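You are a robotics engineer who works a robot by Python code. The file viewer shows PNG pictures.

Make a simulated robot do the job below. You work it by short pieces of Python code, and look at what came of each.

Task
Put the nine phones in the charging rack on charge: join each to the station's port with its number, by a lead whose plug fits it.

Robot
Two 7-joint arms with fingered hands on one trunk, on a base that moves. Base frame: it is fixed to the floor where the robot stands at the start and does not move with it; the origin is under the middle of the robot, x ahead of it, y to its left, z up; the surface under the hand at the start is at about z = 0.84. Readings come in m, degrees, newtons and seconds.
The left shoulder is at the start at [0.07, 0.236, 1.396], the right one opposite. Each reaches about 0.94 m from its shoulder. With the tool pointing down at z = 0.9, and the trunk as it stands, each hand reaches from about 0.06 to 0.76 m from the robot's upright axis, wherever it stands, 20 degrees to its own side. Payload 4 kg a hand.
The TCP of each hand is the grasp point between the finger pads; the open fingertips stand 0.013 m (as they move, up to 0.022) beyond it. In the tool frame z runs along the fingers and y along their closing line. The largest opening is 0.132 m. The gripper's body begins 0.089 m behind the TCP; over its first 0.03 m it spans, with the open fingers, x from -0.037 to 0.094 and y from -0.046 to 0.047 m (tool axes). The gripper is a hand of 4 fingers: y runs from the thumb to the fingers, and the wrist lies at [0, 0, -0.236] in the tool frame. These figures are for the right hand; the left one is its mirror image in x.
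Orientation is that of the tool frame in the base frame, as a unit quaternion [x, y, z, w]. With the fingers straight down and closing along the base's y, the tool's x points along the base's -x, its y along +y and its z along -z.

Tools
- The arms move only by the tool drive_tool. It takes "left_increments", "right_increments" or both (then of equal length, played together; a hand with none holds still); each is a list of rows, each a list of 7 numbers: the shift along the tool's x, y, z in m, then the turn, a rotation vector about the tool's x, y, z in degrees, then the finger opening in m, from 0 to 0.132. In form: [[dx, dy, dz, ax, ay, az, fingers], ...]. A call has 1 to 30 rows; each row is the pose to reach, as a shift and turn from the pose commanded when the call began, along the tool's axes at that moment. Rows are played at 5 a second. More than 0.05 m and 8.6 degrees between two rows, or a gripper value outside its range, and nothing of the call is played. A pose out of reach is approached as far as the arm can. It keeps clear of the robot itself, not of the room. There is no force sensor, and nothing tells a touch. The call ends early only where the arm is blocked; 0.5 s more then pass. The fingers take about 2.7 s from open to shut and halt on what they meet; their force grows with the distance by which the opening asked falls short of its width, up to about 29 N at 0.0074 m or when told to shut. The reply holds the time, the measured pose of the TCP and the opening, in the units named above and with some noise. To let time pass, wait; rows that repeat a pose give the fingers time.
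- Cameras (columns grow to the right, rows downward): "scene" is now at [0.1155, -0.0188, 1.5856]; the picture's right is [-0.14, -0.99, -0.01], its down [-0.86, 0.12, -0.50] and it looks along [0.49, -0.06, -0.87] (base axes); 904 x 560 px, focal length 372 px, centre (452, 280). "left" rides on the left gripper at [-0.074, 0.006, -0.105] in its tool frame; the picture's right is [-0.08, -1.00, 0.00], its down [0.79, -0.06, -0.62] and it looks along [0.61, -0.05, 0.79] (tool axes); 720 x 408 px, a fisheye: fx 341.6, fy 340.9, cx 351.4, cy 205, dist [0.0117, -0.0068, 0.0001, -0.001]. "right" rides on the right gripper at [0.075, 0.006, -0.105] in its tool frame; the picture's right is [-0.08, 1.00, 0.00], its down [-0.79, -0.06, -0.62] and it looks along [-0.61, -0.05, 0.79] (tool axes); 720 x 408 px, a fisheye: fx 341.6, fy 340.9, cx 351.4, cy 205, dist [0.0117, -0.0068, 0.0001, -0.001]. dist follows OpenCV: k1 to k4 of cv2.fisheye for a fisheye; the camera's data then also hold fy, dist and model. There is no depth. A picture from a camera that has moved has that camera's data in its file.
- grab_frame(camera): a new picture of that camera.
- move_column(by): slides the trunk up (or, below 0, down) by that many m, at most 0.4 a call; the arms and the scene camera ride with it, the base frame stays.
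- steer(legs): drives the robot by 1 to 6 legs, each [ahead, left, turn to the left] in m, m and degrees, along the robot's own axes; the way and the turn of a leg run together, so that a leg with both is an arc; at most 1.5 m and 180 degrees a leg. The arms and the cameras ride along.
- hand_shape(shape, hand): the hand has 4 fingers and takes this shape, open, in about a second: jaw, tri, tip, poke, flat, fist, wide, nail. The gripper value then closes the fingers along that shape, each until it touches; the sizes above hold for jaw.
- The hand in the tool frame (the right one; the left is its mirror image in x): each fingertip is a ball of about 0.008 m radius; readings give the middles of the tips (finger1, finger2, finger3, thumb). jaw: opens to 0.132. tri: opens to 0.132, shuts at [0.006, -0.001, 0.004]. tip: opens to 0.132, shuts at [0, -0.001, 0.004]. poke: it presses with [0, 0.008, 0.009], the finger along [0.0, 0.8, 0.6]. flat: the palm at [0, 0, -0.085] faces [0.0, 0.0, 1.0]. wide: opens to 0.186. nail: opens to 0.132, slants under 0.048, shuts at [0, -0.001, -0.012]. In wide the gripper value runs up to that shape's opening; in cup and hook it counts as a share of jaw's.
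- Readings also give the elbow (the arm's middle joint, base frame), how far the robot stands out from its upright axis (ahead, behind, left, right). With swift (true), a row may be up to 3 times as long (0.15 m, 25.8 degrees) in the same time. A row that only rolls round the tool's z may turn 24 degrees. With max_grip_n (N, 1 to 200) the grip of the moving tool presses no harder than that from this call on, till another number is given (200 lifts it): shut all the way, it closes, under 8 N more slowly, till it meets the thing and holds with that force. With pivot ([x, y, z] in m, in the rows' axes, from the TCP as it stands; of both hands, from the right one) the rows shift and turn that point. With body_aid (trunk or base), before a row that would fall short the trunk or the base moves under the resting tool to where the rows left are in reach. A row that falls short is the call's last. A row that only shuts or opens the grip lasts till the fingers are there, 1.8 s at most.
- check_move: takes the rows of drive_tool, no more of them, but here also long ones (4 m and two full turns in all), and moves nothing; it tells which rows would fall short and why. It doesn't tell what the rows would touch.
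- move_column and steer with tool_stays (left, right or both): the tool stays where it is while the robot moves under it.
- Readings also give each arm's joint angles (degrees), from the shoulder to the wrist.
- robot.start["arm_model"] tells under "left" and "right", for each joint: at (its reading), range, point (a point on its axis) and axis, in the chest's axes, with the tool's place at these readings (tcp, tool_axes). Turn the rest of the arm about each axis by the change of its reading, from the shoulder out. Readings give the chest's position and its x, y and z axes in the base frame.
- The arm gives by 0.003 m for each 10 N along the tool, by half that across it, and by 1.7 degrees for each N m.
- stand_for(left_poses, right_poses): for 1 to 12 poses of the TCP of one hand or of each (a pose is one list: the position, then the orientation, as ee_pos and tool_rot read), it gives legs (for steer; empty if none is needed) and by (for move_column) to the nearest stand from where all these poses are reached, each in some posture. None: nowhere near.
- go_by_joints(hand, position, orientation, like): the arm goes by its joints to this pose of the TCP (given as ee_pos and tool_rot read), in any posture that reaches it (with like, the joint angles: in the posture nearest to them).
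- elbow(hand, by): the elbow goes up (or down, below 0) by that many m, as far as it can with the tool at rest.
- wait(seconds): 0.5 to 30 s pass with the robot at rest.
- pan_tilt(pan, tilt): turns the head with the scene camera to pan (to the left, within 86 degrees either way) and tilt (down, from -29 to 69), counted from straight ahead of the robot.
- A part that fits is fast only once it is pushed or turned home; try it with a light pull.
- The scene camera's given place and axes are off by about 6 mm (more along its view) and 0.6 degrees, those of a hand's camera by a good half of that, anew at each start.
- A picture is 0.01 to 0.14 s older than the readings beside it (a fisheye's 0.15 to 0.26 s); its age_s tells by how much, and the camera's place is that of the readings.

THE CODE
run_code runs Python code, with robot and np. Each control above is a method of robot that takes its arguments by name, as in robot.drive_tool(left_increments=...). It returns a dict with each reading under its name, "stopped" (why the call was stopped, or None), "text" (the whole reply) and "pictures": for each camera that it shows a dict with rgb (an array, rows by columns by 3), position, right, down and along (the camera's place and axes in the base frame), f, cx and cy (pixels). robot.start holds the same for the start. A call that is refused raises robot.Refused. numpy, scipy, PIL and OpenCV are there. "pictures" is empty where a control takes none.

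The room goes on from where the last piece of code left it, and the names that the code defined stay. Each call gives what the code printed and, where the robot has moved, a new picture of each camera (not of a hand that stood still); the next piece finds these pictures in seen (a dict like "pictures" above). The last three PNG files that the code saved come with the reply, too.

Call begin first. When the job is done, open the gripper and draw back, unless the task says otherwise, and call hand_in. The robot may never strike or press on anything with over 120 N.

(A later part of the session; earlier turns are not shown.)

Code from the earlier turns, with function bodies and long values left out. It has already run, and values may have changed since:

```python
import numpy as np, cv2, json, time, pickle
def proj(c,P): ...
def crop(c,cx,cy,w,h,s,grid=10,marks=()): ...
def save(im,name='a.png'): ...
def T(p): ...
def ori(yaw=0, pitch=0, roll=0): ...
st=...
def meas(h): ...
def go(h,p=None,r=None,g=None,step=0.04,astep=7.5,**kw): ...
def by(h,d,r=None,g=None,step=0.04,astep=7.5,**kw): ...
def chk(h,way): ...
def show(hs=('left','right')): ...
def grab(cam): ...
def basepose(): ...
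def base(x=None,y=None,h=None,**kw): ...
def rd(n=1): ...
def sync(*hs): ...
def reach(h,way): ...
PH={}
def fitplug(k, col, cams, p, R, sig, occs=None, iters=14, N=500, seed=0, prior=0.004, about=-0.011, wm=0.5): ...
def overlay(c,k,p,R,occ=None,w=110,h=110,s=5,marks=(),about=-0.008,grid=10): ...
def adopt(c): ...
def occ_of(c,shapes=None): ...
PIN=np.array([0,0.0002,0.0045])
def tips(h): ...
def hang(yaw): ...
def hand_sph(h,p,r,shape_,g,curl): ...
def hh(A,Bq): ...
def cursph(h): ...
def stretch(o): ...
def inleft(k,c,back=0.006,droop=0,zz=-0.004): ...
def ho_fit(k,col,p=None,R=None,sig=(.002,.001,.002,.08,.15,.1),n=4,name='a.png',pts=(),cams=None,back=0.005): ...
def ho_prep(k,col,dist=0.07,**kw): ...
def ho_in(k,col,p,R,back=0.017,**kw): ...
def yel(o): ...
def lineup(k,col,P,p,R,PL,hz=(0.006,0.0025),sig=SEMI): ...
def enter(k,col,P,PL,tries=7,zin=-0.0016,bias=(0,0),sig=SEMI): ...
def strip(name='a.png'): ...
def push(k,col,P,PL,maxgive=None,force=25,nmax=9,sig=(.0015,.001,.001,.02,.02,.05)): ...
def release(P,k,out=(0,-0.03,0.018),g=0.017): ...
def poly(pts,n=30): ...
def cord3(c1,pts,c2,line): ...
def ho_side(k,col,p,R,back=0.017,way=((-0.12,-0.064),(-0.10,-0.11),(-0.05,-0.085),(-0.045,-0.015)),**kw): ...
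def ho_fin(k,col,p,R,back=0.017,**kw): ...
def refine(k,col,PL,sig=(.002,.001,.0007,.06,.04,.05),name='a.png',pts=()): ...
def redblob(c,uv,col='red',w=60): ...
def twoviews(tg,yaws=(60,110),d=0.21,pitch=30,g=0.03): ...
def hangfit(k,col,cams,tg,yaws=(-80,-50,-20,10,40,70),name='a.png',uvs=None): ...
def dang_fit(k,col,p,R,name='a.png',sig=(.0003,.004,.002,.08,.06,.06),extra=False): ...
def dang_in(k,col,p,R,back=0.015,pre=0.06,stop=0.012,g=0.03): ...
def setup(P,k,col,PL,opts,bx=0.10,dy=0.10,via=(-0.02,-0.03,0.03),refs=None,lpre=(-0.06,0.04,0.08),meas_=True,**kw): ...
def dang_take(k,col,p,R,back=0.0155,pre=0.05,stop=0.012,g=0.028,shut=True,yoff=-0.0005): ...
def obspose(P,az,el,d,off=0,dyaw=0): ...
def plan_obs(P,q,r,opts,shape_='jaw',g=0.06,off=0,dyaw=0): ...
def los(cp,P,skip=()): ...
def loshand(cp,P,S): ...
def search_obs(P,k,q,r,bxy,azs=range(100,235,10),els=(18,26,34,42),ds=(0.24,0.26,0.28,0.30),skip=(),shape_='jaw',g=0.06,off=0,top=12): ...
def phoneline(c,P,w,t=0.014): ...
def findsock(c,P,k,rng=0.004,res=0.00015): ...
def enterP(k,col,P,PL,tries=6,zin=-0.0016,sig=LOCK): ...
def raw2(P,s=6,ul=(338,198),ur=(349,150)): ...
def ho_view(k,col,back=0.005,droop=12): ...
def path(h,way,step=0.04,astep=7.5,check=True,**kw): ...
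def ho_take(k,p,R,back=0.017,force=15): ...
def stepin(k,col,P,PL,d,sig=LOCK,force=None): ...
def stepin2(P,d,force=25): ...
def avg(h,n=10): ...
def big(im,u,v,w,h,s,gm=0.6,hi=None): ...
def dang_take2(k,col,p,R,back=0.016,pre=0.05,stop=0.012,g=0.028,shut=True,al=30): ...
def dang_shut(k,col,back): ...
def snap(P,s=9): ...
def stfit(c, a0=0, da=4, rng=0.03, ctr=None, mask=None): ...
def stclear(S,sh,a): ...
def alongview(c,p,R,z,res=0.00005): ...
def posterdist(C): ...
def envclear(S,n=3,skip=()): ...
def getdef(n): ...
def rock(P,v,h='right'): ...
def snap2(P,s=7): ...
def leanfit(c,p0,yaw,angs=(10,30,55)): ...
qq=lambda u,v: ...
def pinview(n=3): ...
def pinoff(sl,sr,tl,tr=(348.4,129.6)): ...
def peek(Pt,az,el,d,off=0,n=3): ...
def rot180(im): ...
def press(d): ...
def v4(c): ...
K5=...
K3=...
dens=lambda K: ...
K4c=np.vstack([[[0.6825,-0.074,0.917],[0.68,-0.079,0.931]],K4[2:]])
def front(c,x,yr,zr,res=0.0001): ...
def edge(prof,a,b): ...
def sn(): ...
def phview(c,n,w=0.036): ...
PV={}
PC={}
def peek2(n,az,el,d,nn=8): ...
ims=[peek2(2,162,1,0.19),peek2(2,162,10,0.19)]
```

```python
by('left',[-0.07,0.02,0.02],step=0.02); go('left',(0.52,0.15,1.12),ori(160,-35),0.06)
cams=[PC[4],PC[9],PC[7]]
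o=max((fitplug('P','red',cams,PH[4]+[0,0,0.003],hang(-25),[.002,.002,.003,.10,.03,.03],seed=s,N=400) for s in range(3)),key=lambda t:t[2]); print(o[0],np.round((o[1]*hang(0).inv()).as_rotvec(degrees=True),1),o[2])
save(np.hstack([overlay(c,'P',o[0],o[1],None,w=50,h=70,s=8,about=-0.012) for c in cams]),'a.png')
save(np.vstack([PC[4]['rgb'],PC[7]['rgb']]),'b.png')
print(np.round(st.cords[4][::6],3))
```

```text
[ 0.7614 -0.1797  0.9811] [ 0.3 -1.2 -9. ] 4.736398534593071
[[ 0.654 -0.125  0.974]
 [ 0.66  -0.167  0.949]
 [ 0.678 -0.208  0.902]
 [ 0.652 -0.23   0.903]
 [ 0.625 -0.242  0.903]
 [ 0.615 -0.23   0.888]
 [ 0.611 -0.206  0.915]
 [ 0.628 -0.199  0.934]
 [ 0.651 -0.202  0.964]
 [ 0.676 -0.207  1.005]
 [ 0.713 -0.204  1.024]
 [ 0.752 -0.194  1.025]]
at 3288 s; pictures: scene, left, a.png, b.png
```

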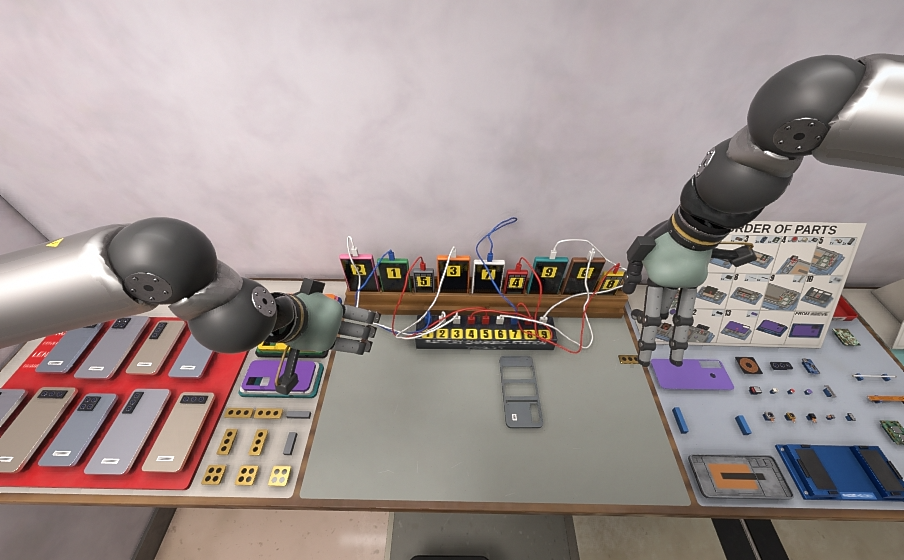

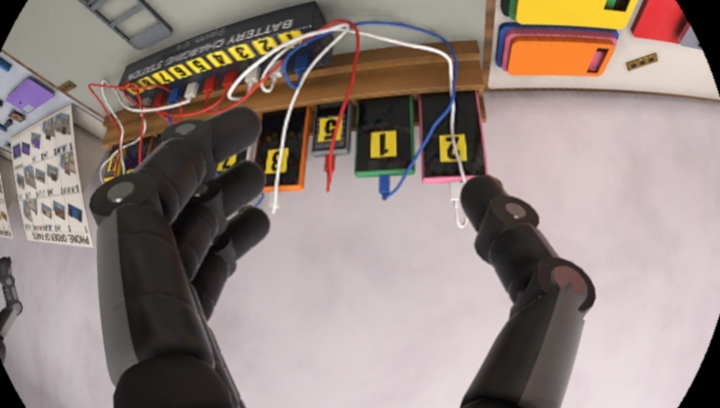

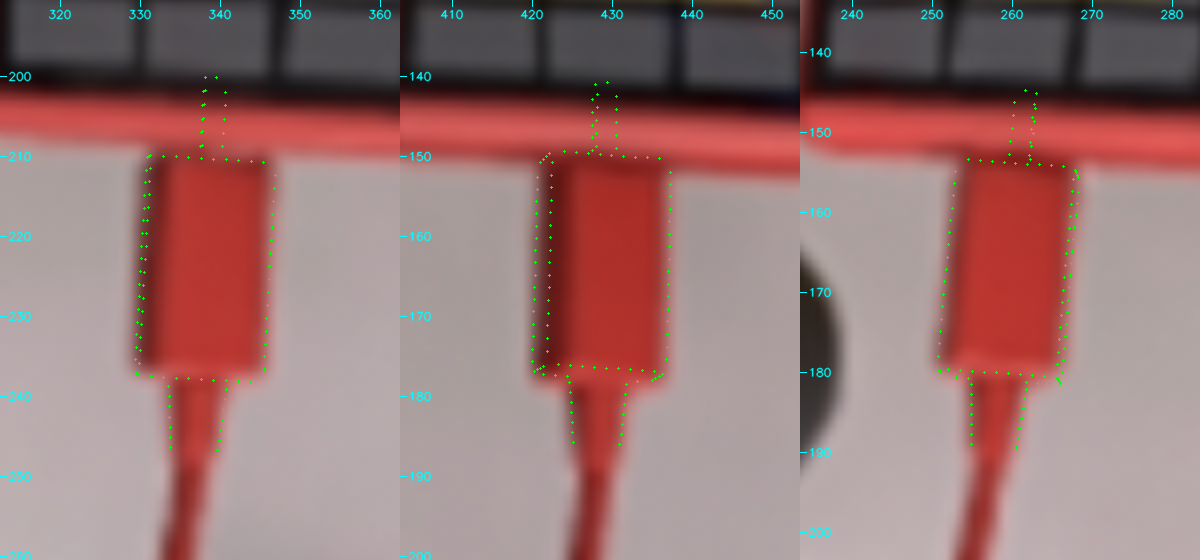

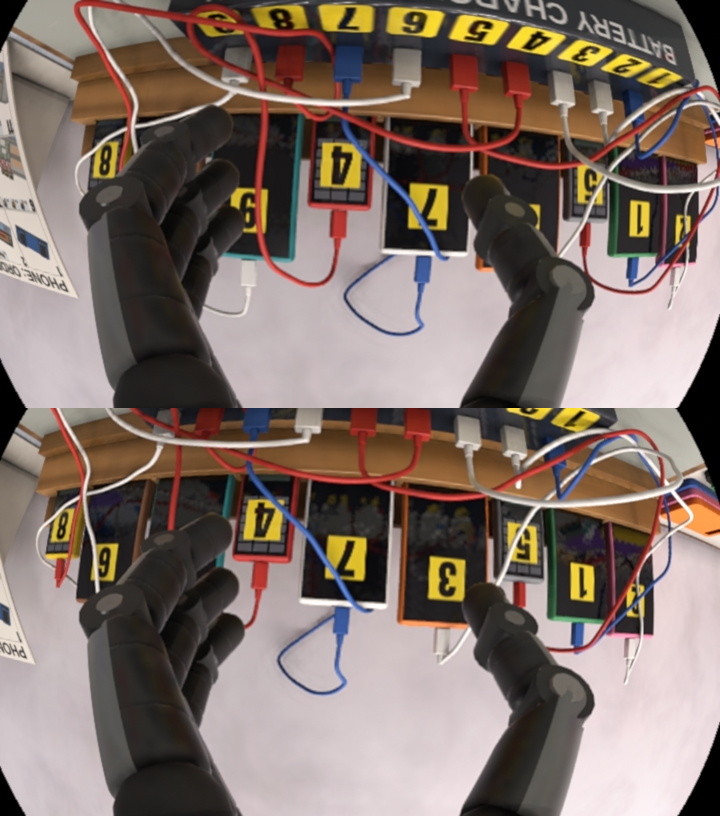

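```python
U4=cord3(PC[4],[(337,250),(334,270),(325,283),(308,285),(285,277),(268,260),(261,235),(261,180),(263,130)],PC[9],[(428,190),(426,212),(417,219),(400,213),(385,198),(373,170),(370,130),(375,80),(378,30),(380,5)]); print(np.round(U4,3))
U7=cord3(PC[4],[(422,290),(421,325),(410,334),(385,330),(355,315),(345,297),(358,277),(388,256)],PC[7],[(341,230),(340,260),(345,275),(330,285),(310,282),(288,268),(278,252),(290,235),(312,218),(332,206)]); print(np.round(U7,3))
P4p=np.array([0.7614,-0.1797,0.981]); pin=P4p+[0,0,0.0155]
CC={'4':dens(U4),'7':np.vstack([st.cords[7],dens(U7)]),'9':st.cords[9]}
for yaw in (65,75,90):
 for pitch in (0,10):
  for roll in (0,-10):
    r=ori(yaw,pitch,roll); q=pin-T(r.apply(PIN)); o=[]
    for g,dz in ((0.003,0),(0.02,0),(0.024,0.03),(0.024,0.06),(0.024,0.10)):
        S=hand_sph('right',q+[0,0,dz],r,'tip',g,None); o.append((envclear(S,1,skip=('plug_ph4','ph4'))[0],min((hh(S,(C,np.full(len(C),0.002))),a) for a,C in CC.items())))
    print(yaw,pitch,roll,o)
```

```text
[[ 0.944 -0.194  1.031]
 [ 0.796 -0.184  1.034]
 [ 0.724 -0.184  1.031]
 [ 0.667 -0.186  1.021]
 [ 0.707 -0.207  1.026]
 [ 0.691 -0.214  1.014]
 [ 0.685 -0.218  0.998]
 [ 0.677 -0.217  0.968]
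 [ 0.667 -0.215  0.942]]
[[ 0.691 -0.124  1.026]
 [ 0.777 -0.106  1.075]
 [ 0.65  -0.135  1.039]
 [ 0.802 -0.135  1.089]
 [ 0.827 -0.163  1.082]
 [ 1.54  -0.208  1.24 ]
 [-5.393 -0.09  -0.08 ]
 [ 0.847 -0.133  1.024]]
65 0 0 [((19, 'ph7'), (-8, '7')), ((19, 'ph7'), (-8, '7')), ((20, 'ph9'), (-7, '7')), ((31, 'ph9'), (-6, '7')), ((59, 'plug_ph9'), (31, '7'))]
65 0 -10 [((19, 'ph7'), (-7, '7')), ((19, 'ph7'), (-7, '7')), ((20, 'ph7'), (-6, '4')), ((34, 'ph9'), (-7, '7')), ((60, 'plug_ph7'), (18, '7'))]
65 10 0 [((17, 'ph9'), (-5, '7')), ((18, 'ph9'), (-5, '7')), ((19, 'ph9'), (-7, '7')), ((31, 'ph9'), (-2, '7')), ((59, 'plug_ph9'), (34, '7'))]
65 10 -10 [((15, 'ph9'), (-5, '7')), ((18, 'ph9'), (-5, '7')), ((20, 'ph7'), (-7, '4')), ((34, 'ph9'), (-7, '7')), ((60, 'plug_ph7'), (22, '7'))]
75 0 0 [((22, 'ph7'), (-8, '4')), ((22, 'ph7'), (-8, '4')), ((23, 'ph9'), (-8, '4')), ((34, 'ph9'), (-4, '7')), ((56, 'wall'), (33, '7'))]
75 0 -10 [((22, 'ph7'), (-8, '4')), ((22, 'ph7'), (-8, '4')), ((23, 'ph7'), (-10, '7')), ((37, 'ph9'), (-7, '7')), ((63, 'plug_ph7'), (20, '7'))]
75 10 0 [((21, 'ph9'), (-6, '4')), ((22, 'ph7'), (-6, '4')), ((23, 'ph9'), (-8, '4')), ((34, 'ph9'), (-1, '7')), ((58, 'wall'), (34, '7'))]
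75 10 -10 [((20, 'ph9'), (-6, '4')), ((22, 'ph7'), (-6, '4')), ((23, 'ph7'), (-9, '4')), ((37, 'ph9'), (-5, '7')), ((63, 'plug_ph7'), (24, '7'))]
90 0 0 [((22, 'ph7'), (-7, '4')), ((24, 'ph7'), (-7, '4')), ((26, 'ph7'), (-7, '4')), ((38, 'ph9'), (11, '4')), ((54, 'wall'), (31, '7'))]
90 0 -10 [((22, 'ph7'), (-7, '4')), ((24, 'ph7'), (-7, '4')), ((27, 'ph7'), (-7, '4')), ((38, 'ph9'), (10, '4')), ((64, 'wall'), (28, '7'))]
90 10 0 [((22, 'ph7'), (-8, '4')), ((22, 'plug_ph9'), (-9, '4')), ((26, 'ph7'), (-8, '4')), ((38, 'ph9'), (11, '4')), ((54, 'wall'), (32, '7'))]
90 10 -10 [((22, 'ph7'), (-8, '4')), ((24, 'ph7'), (-9, '4')), ((27, 'ph7'), (-8, '4')), ((38, 'ph9'), (7, '4')), ((63, 'wall'), (32, '7'))]
at 3288 s; pictures: none, as the robot has not moved
```

```python
go('left',(0.47,0.10,1.12),ori(140,-30)); sync('right'); go('right',(0.53,-0.30,1.17),ori(75,5),0.024)
print(base(0.12,-0.10,0,tool_stays='both')); sync('left'); sync('right')
r=ori(75,5,-5); q=pin-T(r.apply(PIN))
go('right',q+[-0.03,-0.01,0.14],r,step=0.025)
pl,rl=obspose(P4p+[0,0,0.005],140,6,0.30); print(pl,hh(hand_sph('left',pl,rl,'jaw',0.06,1),hand_sph('right',q,r,'tip',0.024,None)))
go('left',pl+[-0.02,0.02,0.05],rl,step=0.025); show()
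```

```text
[ 0.0478 -0.0318 -0.5   ]
[ 0.6339 -0.0649  0.9977] 32
left T [ 0.6134 -0.0454  1.0479] err mm [-0.6 -0.5  0.2] deg [0.1 0.2 0.1] gap 0.06 J [59.4, 38.1, -82.3, 112.6, -35.0, -41.3, 1.4] elb [0.38 0.39 1.28]
right T [ 0.7285 -0.19    1.1424] err mm [-2.6  0.   1.4] deg [-0.  -0.1 -0.1] gap 0.0234 J [107.7, 17.9, -120.1, 67.9, -65.8, 22.1, -23.4] elb [ 0.44 -0.36  1.51]
at 3298 s; pictures: scene, right, left
```

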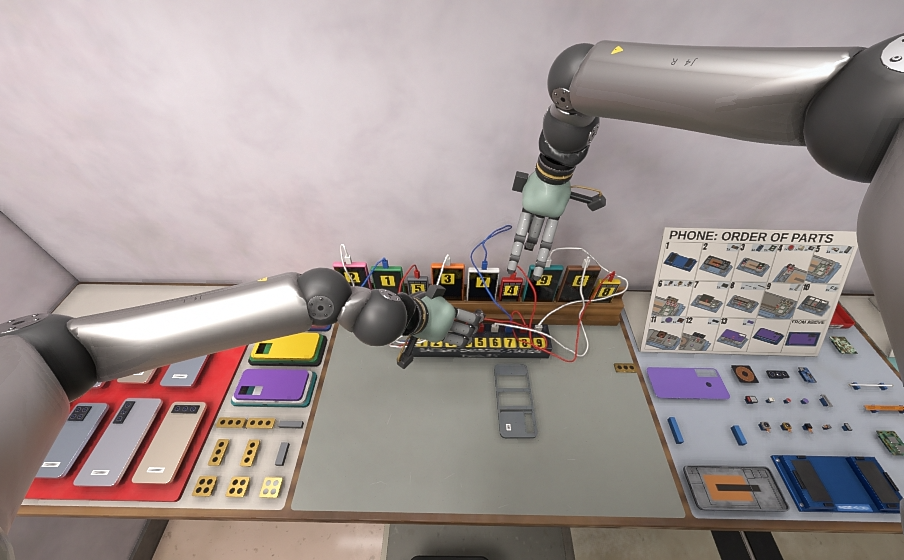

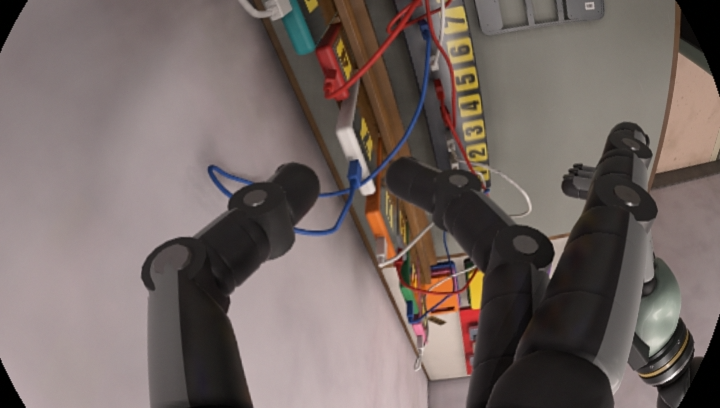

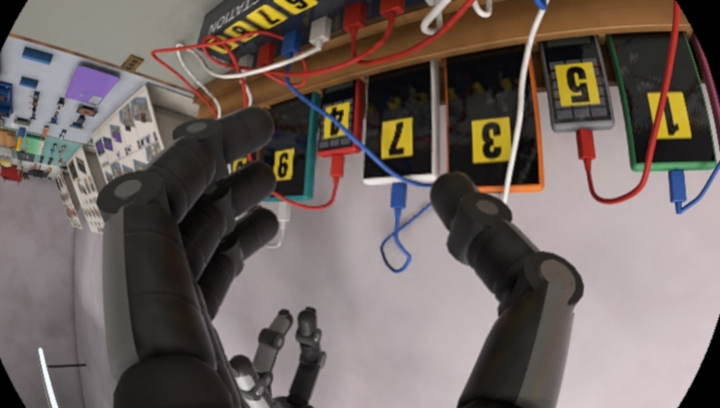

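```python
rd(); cl=grab('left',3); cr=grab('right',3); print(basepose())
U4=cord3(cr,[(331,96),(345,88),(360,73),(380,52),(400,28),(415,8)],PC[4],[(337,250),(334,270),(325,283),(308,285),(285,277),(268,260),(261,235),(261,180),(263,130)]); print(np.round(U4,3))
U7=cord3(cr,[(428,50),(426,85),(416,120),(398,150),(375,175),(350,189),(320,194)],cl,[(288,60),(290,85),(320,110),(355,140),(385,168),(410,183),(430,187),(437,197),(420,212),(400,228)]); print(np.round(U7,3))
V7=cord3(cr,[(350,195),(342,222),(328,233),(300,232),(225,192),(210,170)],cl,[(398,210),(397,235),(408,255),(405,268),(393,270),(383,255),(384,242),(400,228)]); print(np.round(V7,3))
o=max((fitplug('P','red',[cl,cr],P4p,hang(-22),[.002,.002,.002,.15,.02,.02],seed=s,N=400) for s in range(3)),key=lambda t:t[2]); print(o[0],np.round((o[1]*hang(0).inv()).as_rotvec(degrees=True),1),o[2])
save(np.hstack([overlay(c,'P',o[0],o[1],None,w=70,h=70,s=8,about=-0.012) for c in (cl,cr)]),'a.png')
print(chk('right',[(q+[0,0,0.06],r),(q,r),(q-[0,0,0.01],r)])[:150])
```

```text
[ 0.0479 -0.0319 -0.5   ]
[[ 0.756 -0.183  1.031]
 [ 0.744 -0.187  1.036]
 [ 0.731 -0.194  1.035]
 [ 0.716 -0.202  1.029]
 [ 0.7   -0.211  1.02 ]
 [ 0.687 -0.218  1.   ]]
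[[ 0.684 -0.167  0.943]
 [ 0.694 -0.143  0.965]
 [ 0.709 -0.124  0.985]
 [ 0.729 -0.11   1.003]
 [ 0.752 -0.098  1.014]
 [ 0.777 -0.09   1.016]
 [ 0.804 -0.094  1.018]]
[[ 0.766 -0.112  1.05 ]
 [ 0.766 -0.118  1.084]
 [ 0.777 -0.115  1.088]
 [ 0.795 -0.122  1.089]
 [ 0.849 -0.152  1.065]
 [ 0.857 -0.168  1.055]]
[ 0.7643 -0.1803  0.9802] [  0.3  -0.8 -29.1] 2.002682943006402
every row is in reach
right fingertips at the last pose, as now bent (base frame): [[0.576, -0.36, 0.991], [0.659, -0.383, 0.984], [0.599, -0.32, 0.99
at 3298 s; pictures: scene, a.png
```

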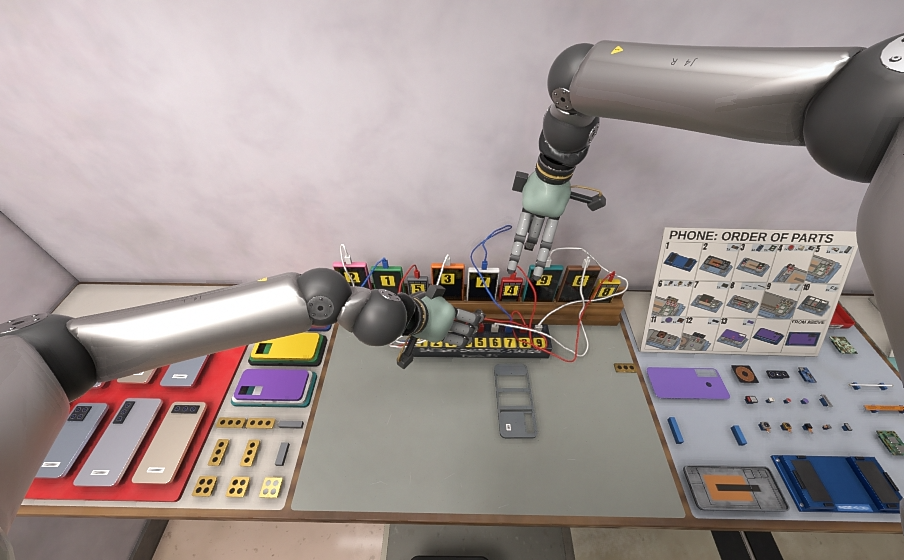

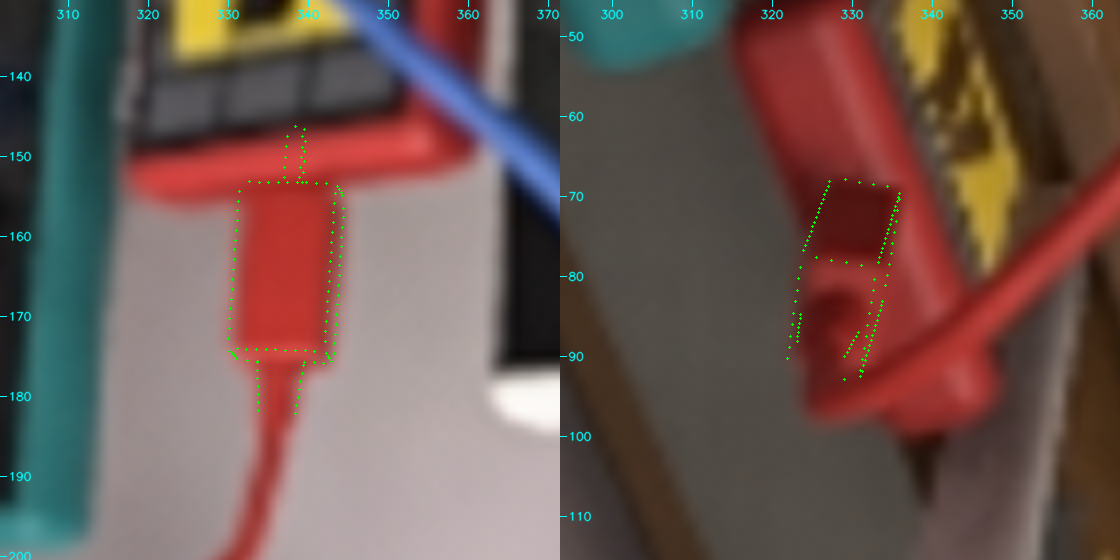

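```python
P4p=o[0].copy(); pin=P4p+[0,0,0.015]
CC={'4':dens(np.vstack([P4p+[0,0,0.03],P4p+[-0.002,-0.001,0.043],U4,[[0.677,-0.217,0.968]]])),'7':np.vstack([dens(U7),dens(V7)]),'9':st.cords[9]}
out=[]
for yaw in (55,61,68,75):
 for pitch in (0,8,16):
  for roll in (-6,0,6):
    r=ori(yaw,pitch,roll); q=pin-T(r.apply(PIN)); e=[]; cc=[]
    for g,dz,cu in ((0.003,-0.003,1),(0.018,0,0),(0.018,0.025,0),(0.018,0.05,0),(0.018,0.08,0)):
        S=hand_sph('right',q+[0,0,dz],r,'tip',g,cu); e.append(envclear(S,1,skip=('plug_ph4','ph4'))[0]); cc.append(min((hh(S,(C,np.full(len(C),0.002))),a) for a,C in CC.items()))
    out.append((min(cc)[0],yaw,pitch,roll,min(e),cc))
for x in sorted(out,reverse=True)[:10]: print(x)
```

```text
(4, 75, 0, 0, (22, 'ph7'), [(4, '7'), (6, '7'), (4, '4'), (4, '4'), (30, '4')])
(4, 68, 16, 0, (17, 'ph9'), [(8, '4'), (12, '4'), (4, '4'), (5, '4'), (31, '4')])
(4, 68, 8, 0, (19, 'ph7'), [(5, '7'), (12, '4'), (4, '4'), (5, '4'), (31, '4')])
(4, 61, 16, 6, (14, 'ph9'), [(7, '4'), (11, '4'), (4, '4'), (8, '4'), (33, '4')])
(4, 61, 8, 6, (17, 'ph7'), [(6, '7'), (11, '4'), (4, '4'), (8, '4'), (33, '4')])
(4, 55, 16, 6, (11, 'ph9'), [(4, '7'), (11, '4'), (4, '4'), (9, '4'), (34, '4')])
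(3, 75, 8, 0, (22, 'ph7'), [(8, '4'), (12, '4'), (3, '4'), (4, '4'), (30, '4')])
(3, 68, 16, 6, (14, 'plug_ph9'), [(5, '4'), (10, '4'), (3, '4'), (6, '4'), (32, '4')])
(3, 68, 8, 6, (19, 'ph7'), [(7, '4'), (11, '4'), (3, '4'), (6, '4'), (32, '4')])
(3, 68, 0, 6, (19, 'ph7'), [(5, '7'), (6, '7'), (3, '4'), (6, '4'), (32, '4')])
at 3298 s; pictures: none, as the robot has not moved
```

```python
r=ori(62,12,3); q=pin-T(r.apply(PIN))
pl,rl=obspose(P4p+[0,0,0.003],186,2,0.29); SL=hand_sph('left',pl,rl,'jaw',0.06,1)
print(pl,[hh(SL,hand_sph('right',q+[0,0,dz],r,'tip',0.018,None)) for dz in (0,0.05,0.1)],min(hh(SL,(C,np.full(len(C),0.002))) for C in CC.values()),envclear(SL,1))
sync('left'); path('left',[((0.56,-0.08,1.05),ori(165,-45),None),(pl+[-0.03,0,0.02],rl,None),(pl,rl,None)],step=0.025)
sync('right'); go('right',q+[0,0,0.09],r,0.018,step=0.015); c1=look('right'); adopt(c1)
go('right',q+[0,0,0.035],r,step=0.01); c1=look('right'); adopt(c1); save(c1['rgb'],'b.png'); show()
```

```text
[ 0.6027 -0.1913  0.9825] [49, 82, 95] 48 [(77, 'station')]
left T [ 0.603  -0.1919  0.9829] err mm [ 0.4 -0.6  0.4] deg [ 0.1  0.1 -0.1] gap 0.0599 J [53.1, -8.3, -88.0, 74.4, -48.6, -86.4, 50.4] elb [0.39 0.12 1.22]
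right T [ 0.7641 -0.1797  1.0356] err mm [ 0.4  0.1 -0.2] deg [ 0.1 -0.   0.1] gap 0.017 J [91.8, 10.6, -120.6, 42.7, -58.6, 30.5, -21.3] elb [ 0.46 -0.31  1.42]
at 3306 s; pictures: scene, right, left, b.png
```

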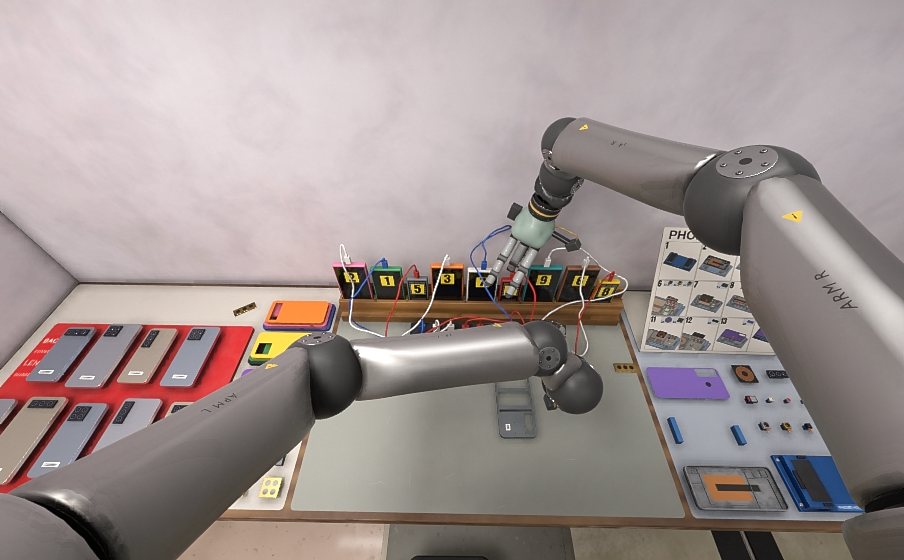

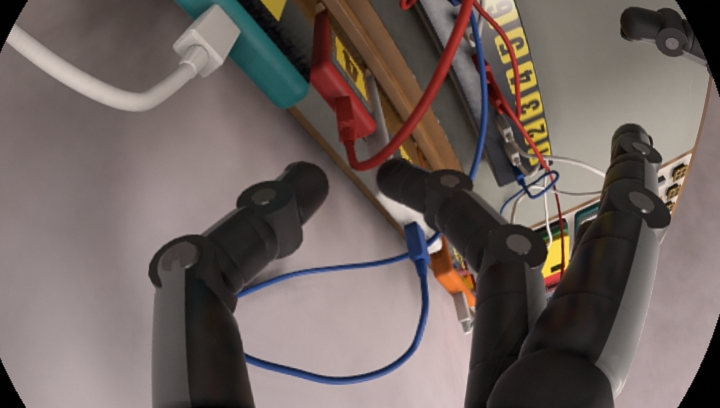

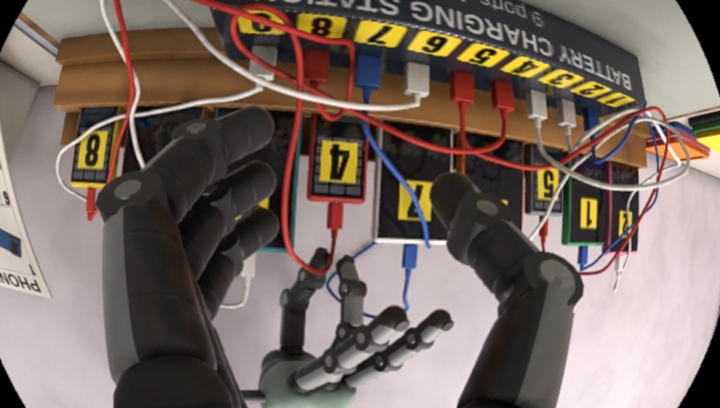

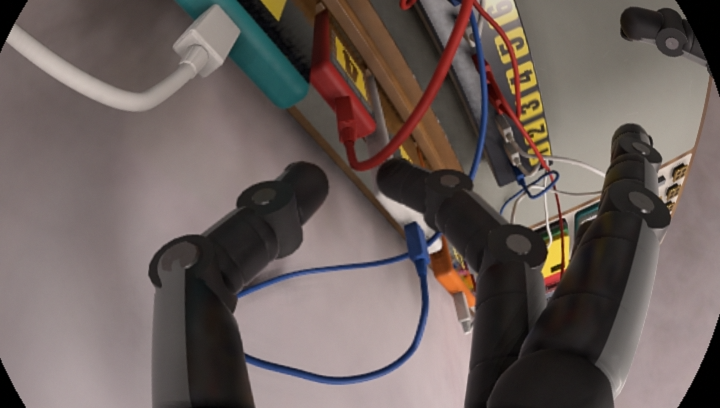

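```python
def fit4(P_,R_,sig=(.0015,.0015,.0015,.08,.015,.015)):
    rd(); cams=[grab('left',3),grab('right',3)]; st.cams=cams
    o=max((fitplug('P','red',cams,P_,R_,list(sig),[occ_of(c) for c in cams],seed=s,N=400) for s in range(3)),key=lambda t:t[2]); cr=cams[1]
    print(o[0],np.round((o[1]*hang(0).inv()).as_rotvec(degrees=True),1),round(o[2],2),'pinch-plug',np.round((cr['tp']+cr['tr'].apply(PIN)-o[0])*1000,1))
    save(np.hstack([overlay(c,'P',o[0],o[1],occ_of(c),w=ww,h=ww,s=560/ww,about=-0.012) for c,ww in zip(cams,(70,140))]),'a.png'); return o
o=fit4(P4p,hang(-29)); P4p=o[0].copy(); q=P4p+[0,0,0.015]-T(r.apply(PIN)); adopt(st.cams[1])
go('right',q+[0,0,0.002],r,step=0.007); o=fit4(P4p,hang(-29))
```

```text
[ 0.7642 -0.1803  0.9805] [  0.5  -0.9 -29. ] 2.16 pinch-plug [-0.5  1.5 50.9]
[ 0.7632 -0.1804  0.9815] [ -0.1  -1.3 -23.5] 1.51 pinch-plug [ 0.5  0.1 14.3]
at 3308 s; pictures: scene, right, a.png
```

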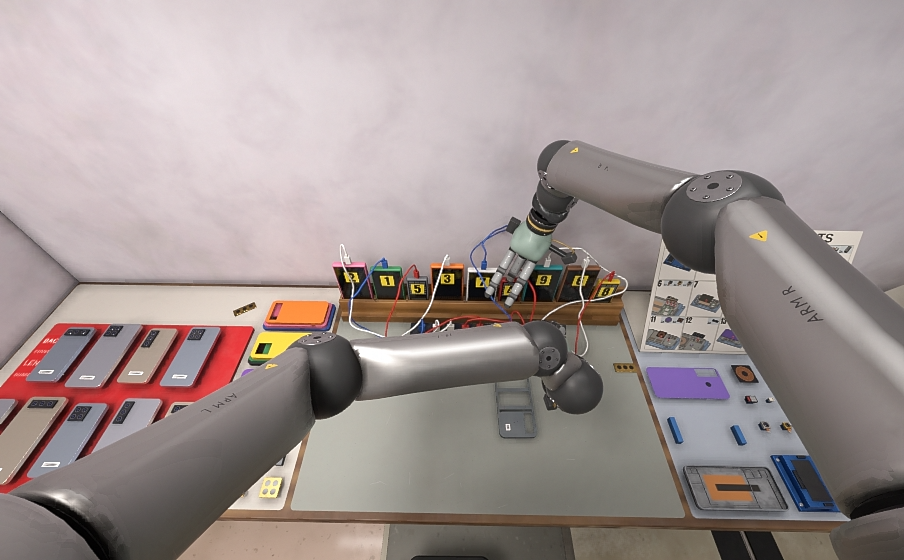

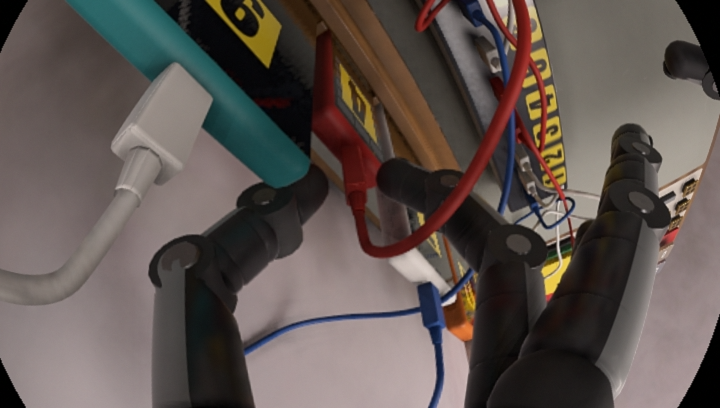

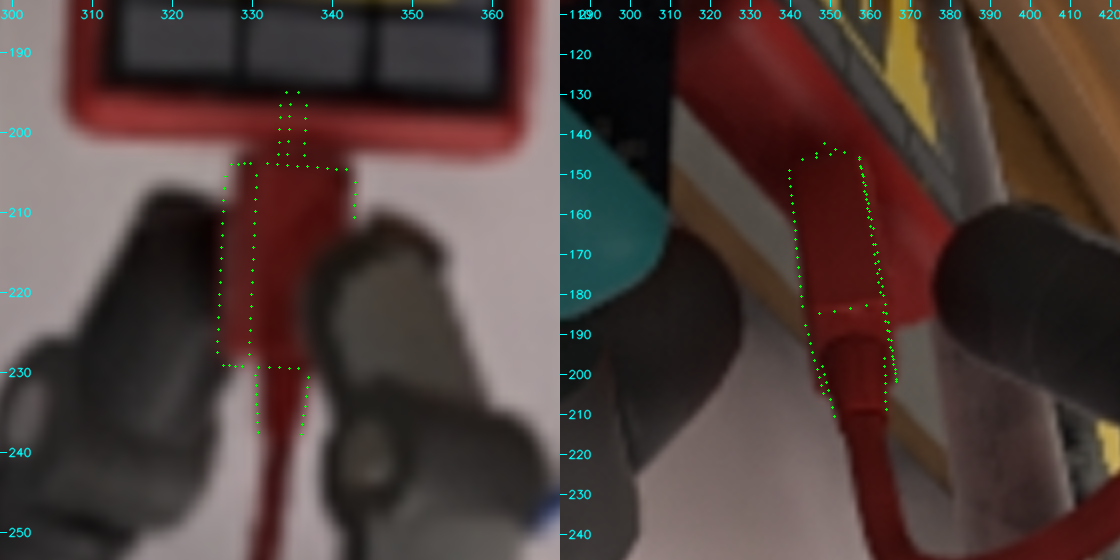

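```python
go('right',g=0.0,max_grip_n=26); rd(); print(tips('right')); g0=T(meas('right')[0]-st.cmd['right'][0]); st.ims=[]
def sn():
    rd(); cl=grab('left',6); cr=grab('right',2); dz=T(meas('right')[0]-st.cmd['right'][0])-g0
    st.ims.append(np.vstack([rot180(stretch(crop(cl,335,213,36,44,9,0))),stretch(crop(cr,352,160,72,72,4.5,0))])); print('give',np.round(dz*1000,1),'z',round(T(meas('right')[0])[2]*1000,1)); return dz
sn()
for d in (0.002,0.0015,0.0015,0.0012):
    by('right',[0,0,-d],max_grip_n=26); dz=sn()
    if dz[2]>0.0062: break
strip('a.png')
```

```text
(0.0035, [[23, 82, 2], [-1, 9, 5], [-24, 86, 0], [0, -10, 3]])
give [0.  0.  0.1] z 999.5
give [1.  1.  2.2] z 999.6
give [1.  1.  3.4] z 999.3
give [ 0.4 -0.1  2.7] z 997.1
give [ 0.9 -0.   3.5] z 996.7
at 3314 s; pictures: scene, right, a.png
```

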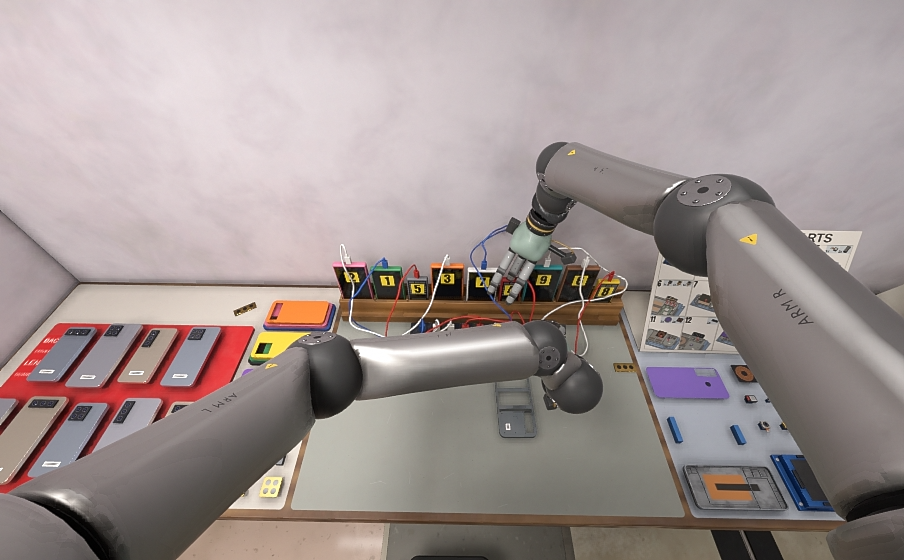

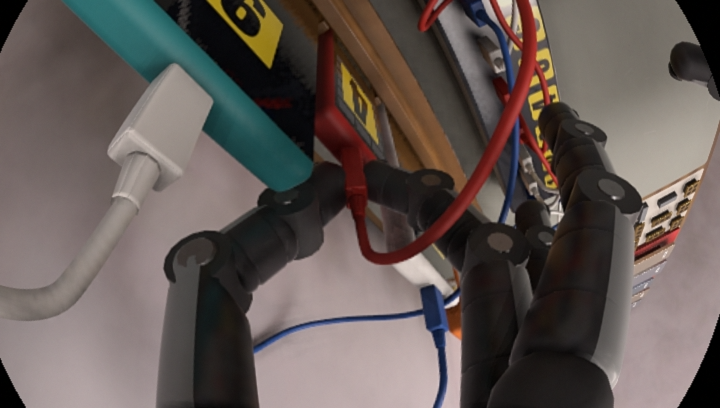

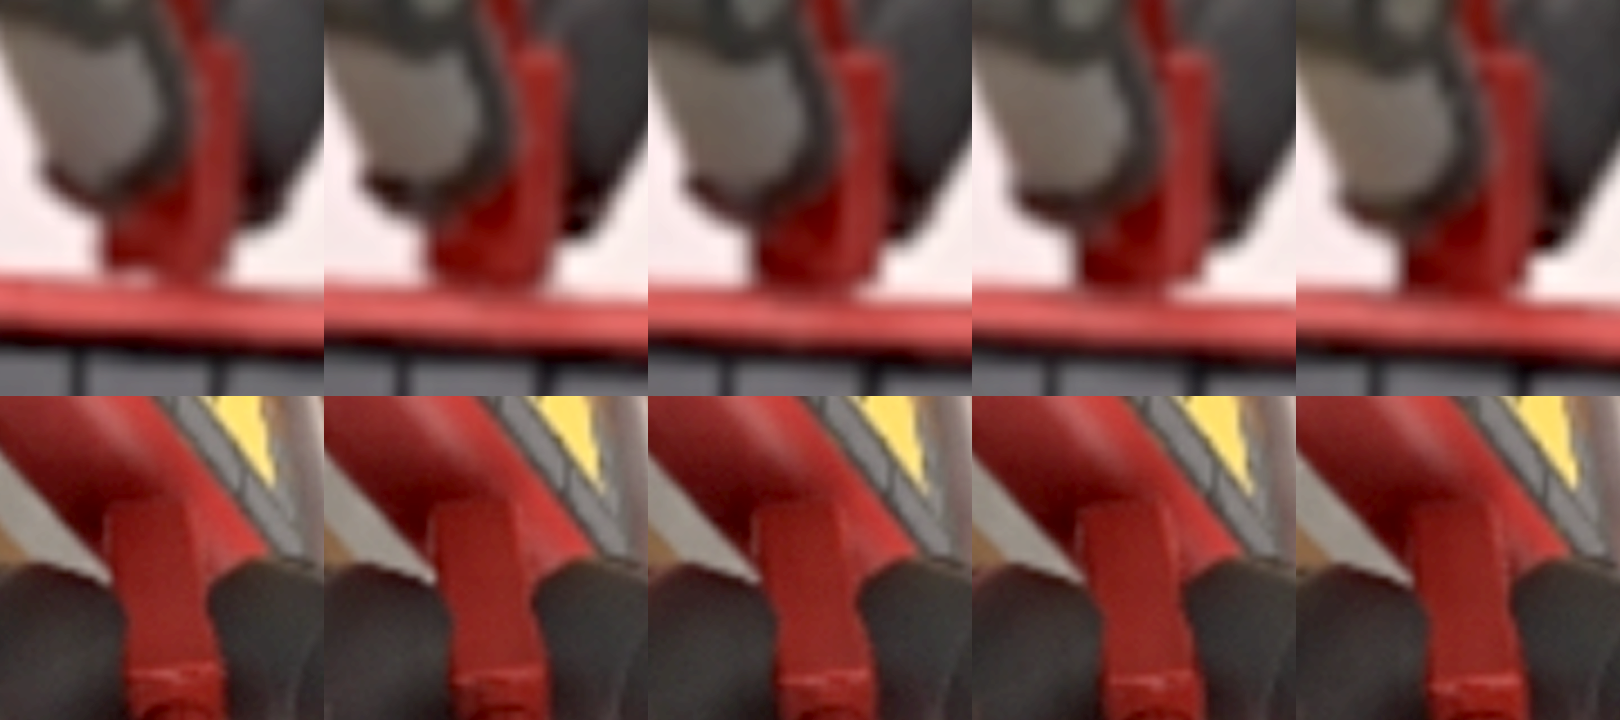

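```python
st.ims=st.ims[-1:]
for d in ([0,-0.0008,-0.0012],[0,0,-0.0012],[0,0,-0.0012]):
    by('right',d,max_grip_n=26); dz=sn()
    if dz[2]>0.0062: break
strip('a.png')
```

```text
give [0.8 0.5 4.7] z 996.7
give [1.2 0.5 8. ] z 998.8
at 3316 s; pictures: scene, a.png
```

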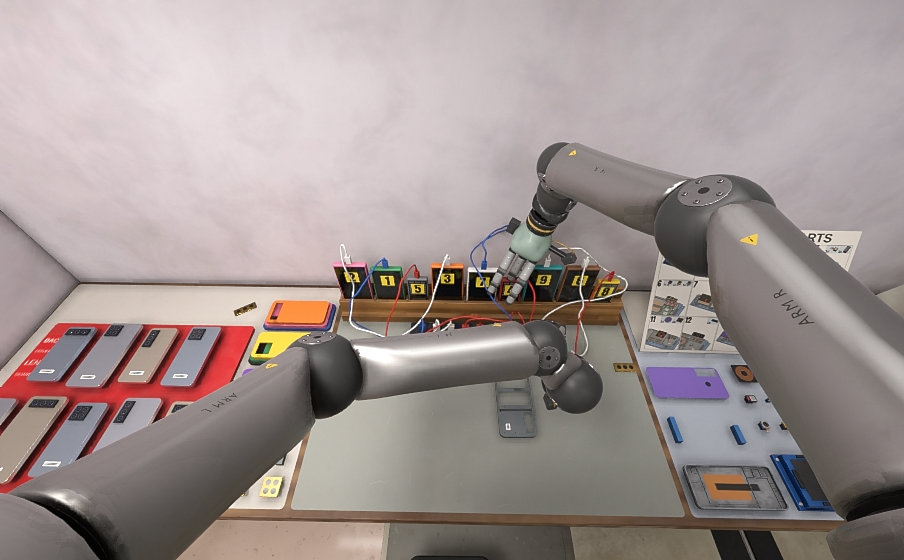

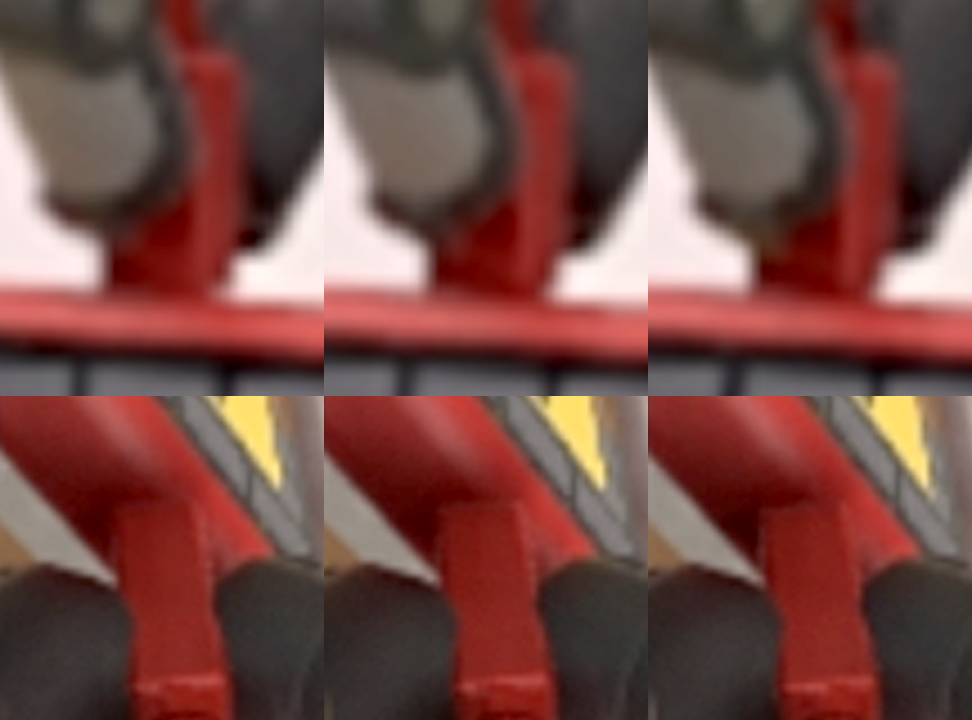

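```python
by('right',[0,0,0.0052],step=0.003); go('right',g=0.018); by('right',[0,0,0.034],step=0.007); c1=look('right'); save(c1['rgb'],'b.png')
c=look('left',8); a=front(c,0.7604,(-0.205,-0.155),(0.966,1.012),res=0.0001); b=front(PC[4],0.7604,(-0.205,-0.155),(0.966,1.012),res=0.0001)
save(np.hstack([b[:455,:495],a[:455,:495]]),'a.png'); print(c['position'],PC[4]['position'])
```

```text
[ 0.4752 -0.211   0.9919] [ 0.4967 -0.1589  0.9845]
at 3321 s; pictures: scene, right, b.png, a.png
```

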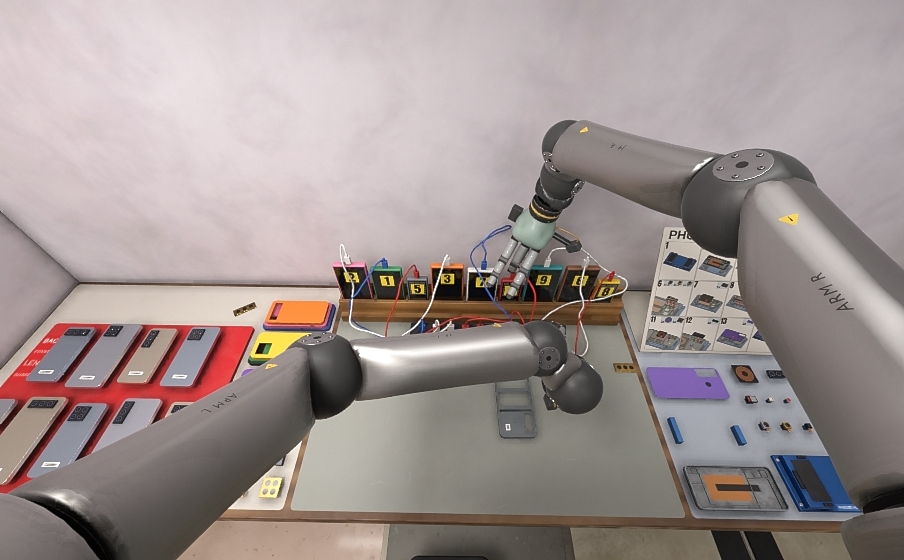

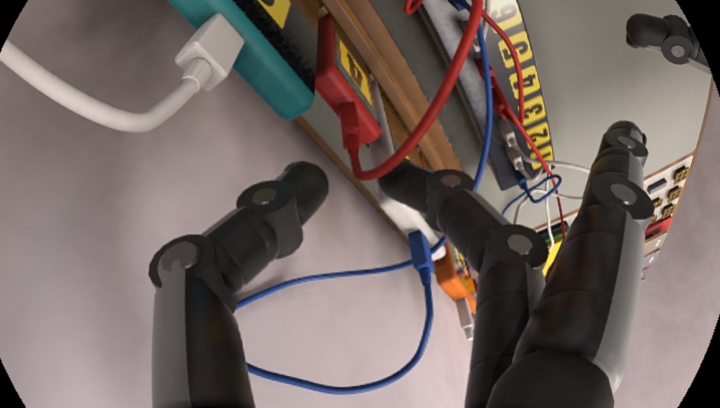

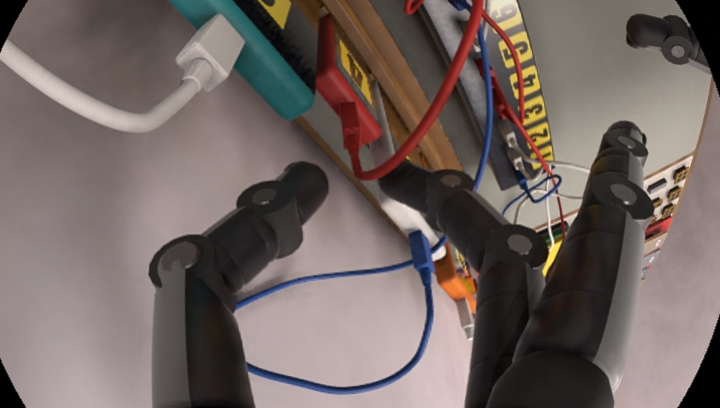

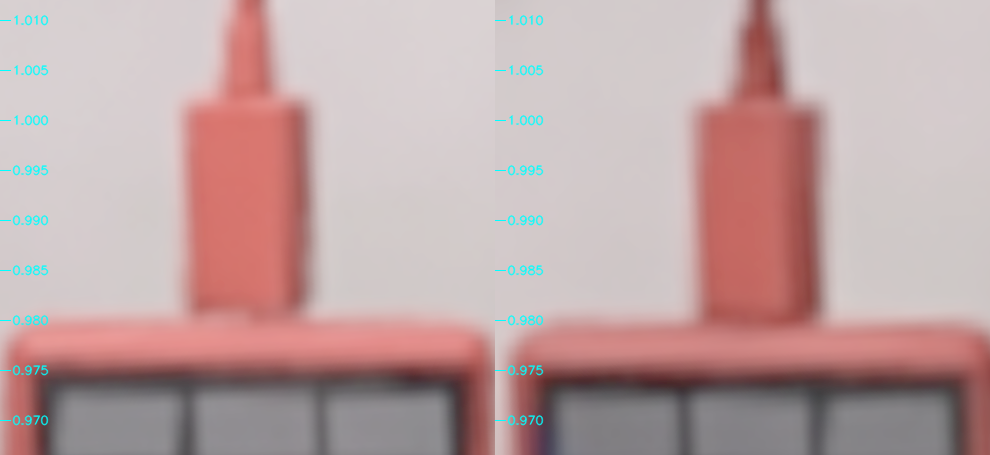

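```python
by('right',[0.002,0.002,0.03],step=0.008); c1=look('right'); save(c1['rgb'],'b.png'); by('right',[0,0,0.05],step=0.015)
by('right',[-0.03,-0.12,0.06],step=0.025)
PH[4]=np.array([0.7635,-0.1803,0.980])
go('left',g=0.07)
pl,rl=obspose(PH[4]+[0,0,0.0],176,0,0.225); SL=hand_sph('left',pl,rl,'jaw',0.07,1); print(min(hh(SL,(C,np.full(len(C),0.002))) for C in list(CC.values())+[dens(K4c),dens(K5[:6])]),hh(SL,cursph('right')),np.round(pl,3))
```

```text
-5 116 [ 0.667 -0.168  0.974]
at 3327 s; pictures: scene, right, left, b.png
```

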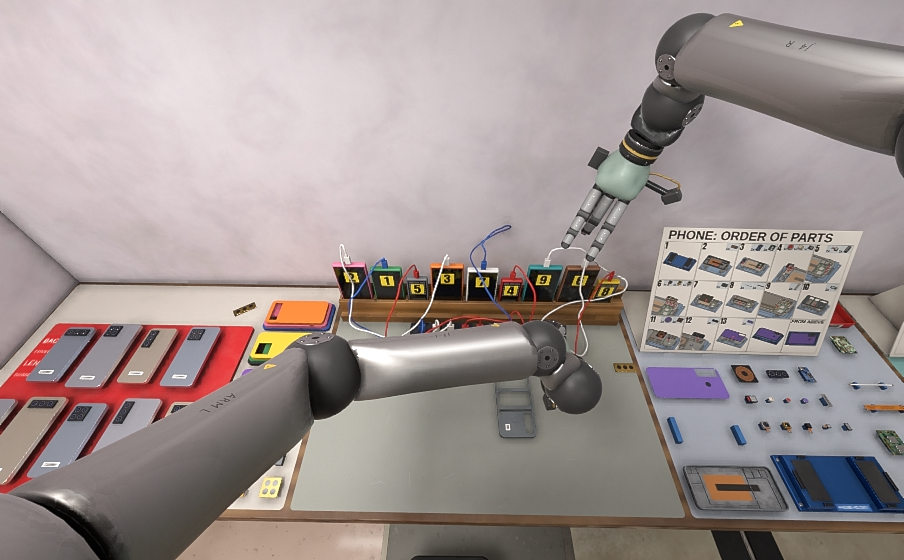

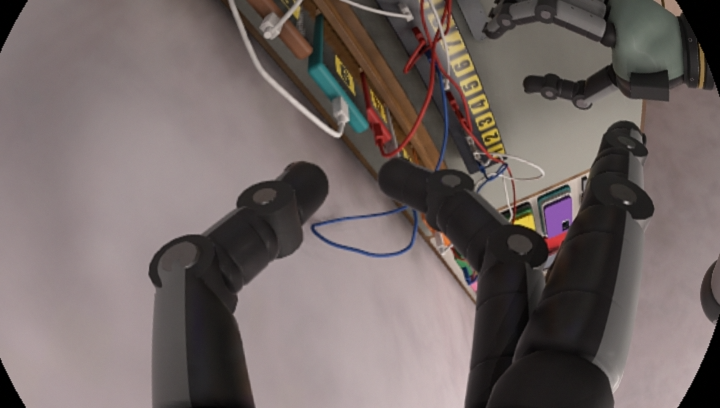

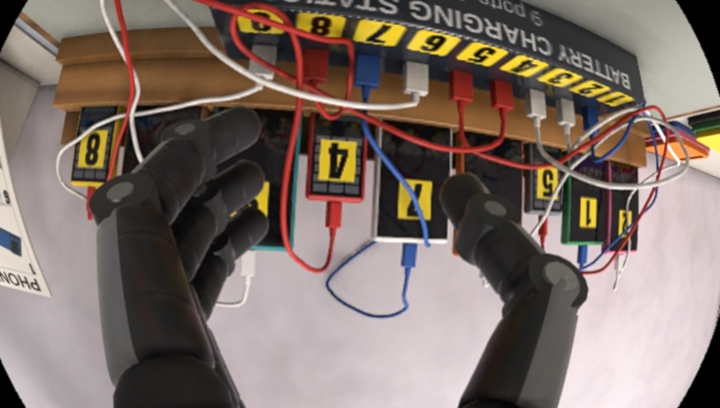

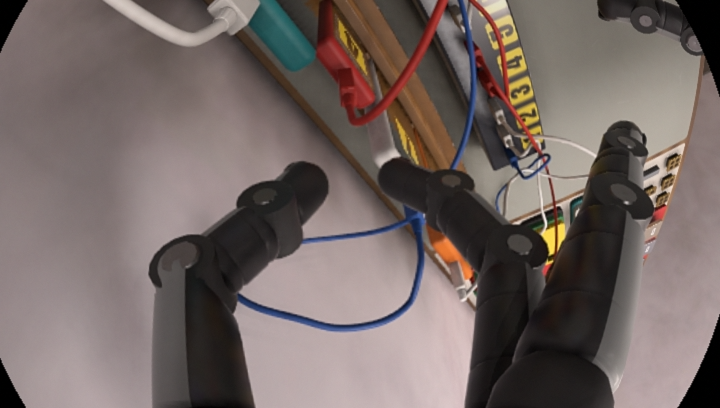

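```python
allC=list(CC.values())+[dens(K4c),dens(K5[:6]),dens(K3)]
def level(n,az,d,off=0,el=0):
    pl,rl=obspose(PH[n],az,el,d,off); SL=hand_sph('left',pl,rl,'jaw',0.07,1); m=min(hh(SL,(C,np.full(len(C),0.002))) for C in allC); print(n,'cords',m,'right',hh(SL,cursph('right')),envclear(SL,1),np.round(pl,3))
    if m<8 or not reach('left',[(pl,rl)]): print('skip'); return None
    sync('left'); go('left',pl,rl,step=0.015); c=look('left'); dz=PH[n][2]+d*np.sin(np.radians(el))-c['position'][2]
    if abs(dz)>0.0015: by('left',[0,0,dz])
    c=look('left',10); print(c['position']); p_=PH[n]; return front(c,p_[0]-0.0035,(p_[1]-0.02,p_[1]+0.02),(p_[2]-0.012,p_[2]+0.034),res=0.0001)[:455,:395]
L4=level(4,172,0.25)
save(L4,'a.png')
```

```text
4 cords 19 right 131 [(45, 'plug5')] [ 0.644 -0.157  0.974]
[ 0.5174 -0.146   0.9795]
at 3330 s; pictures: scene, left, a.png
```

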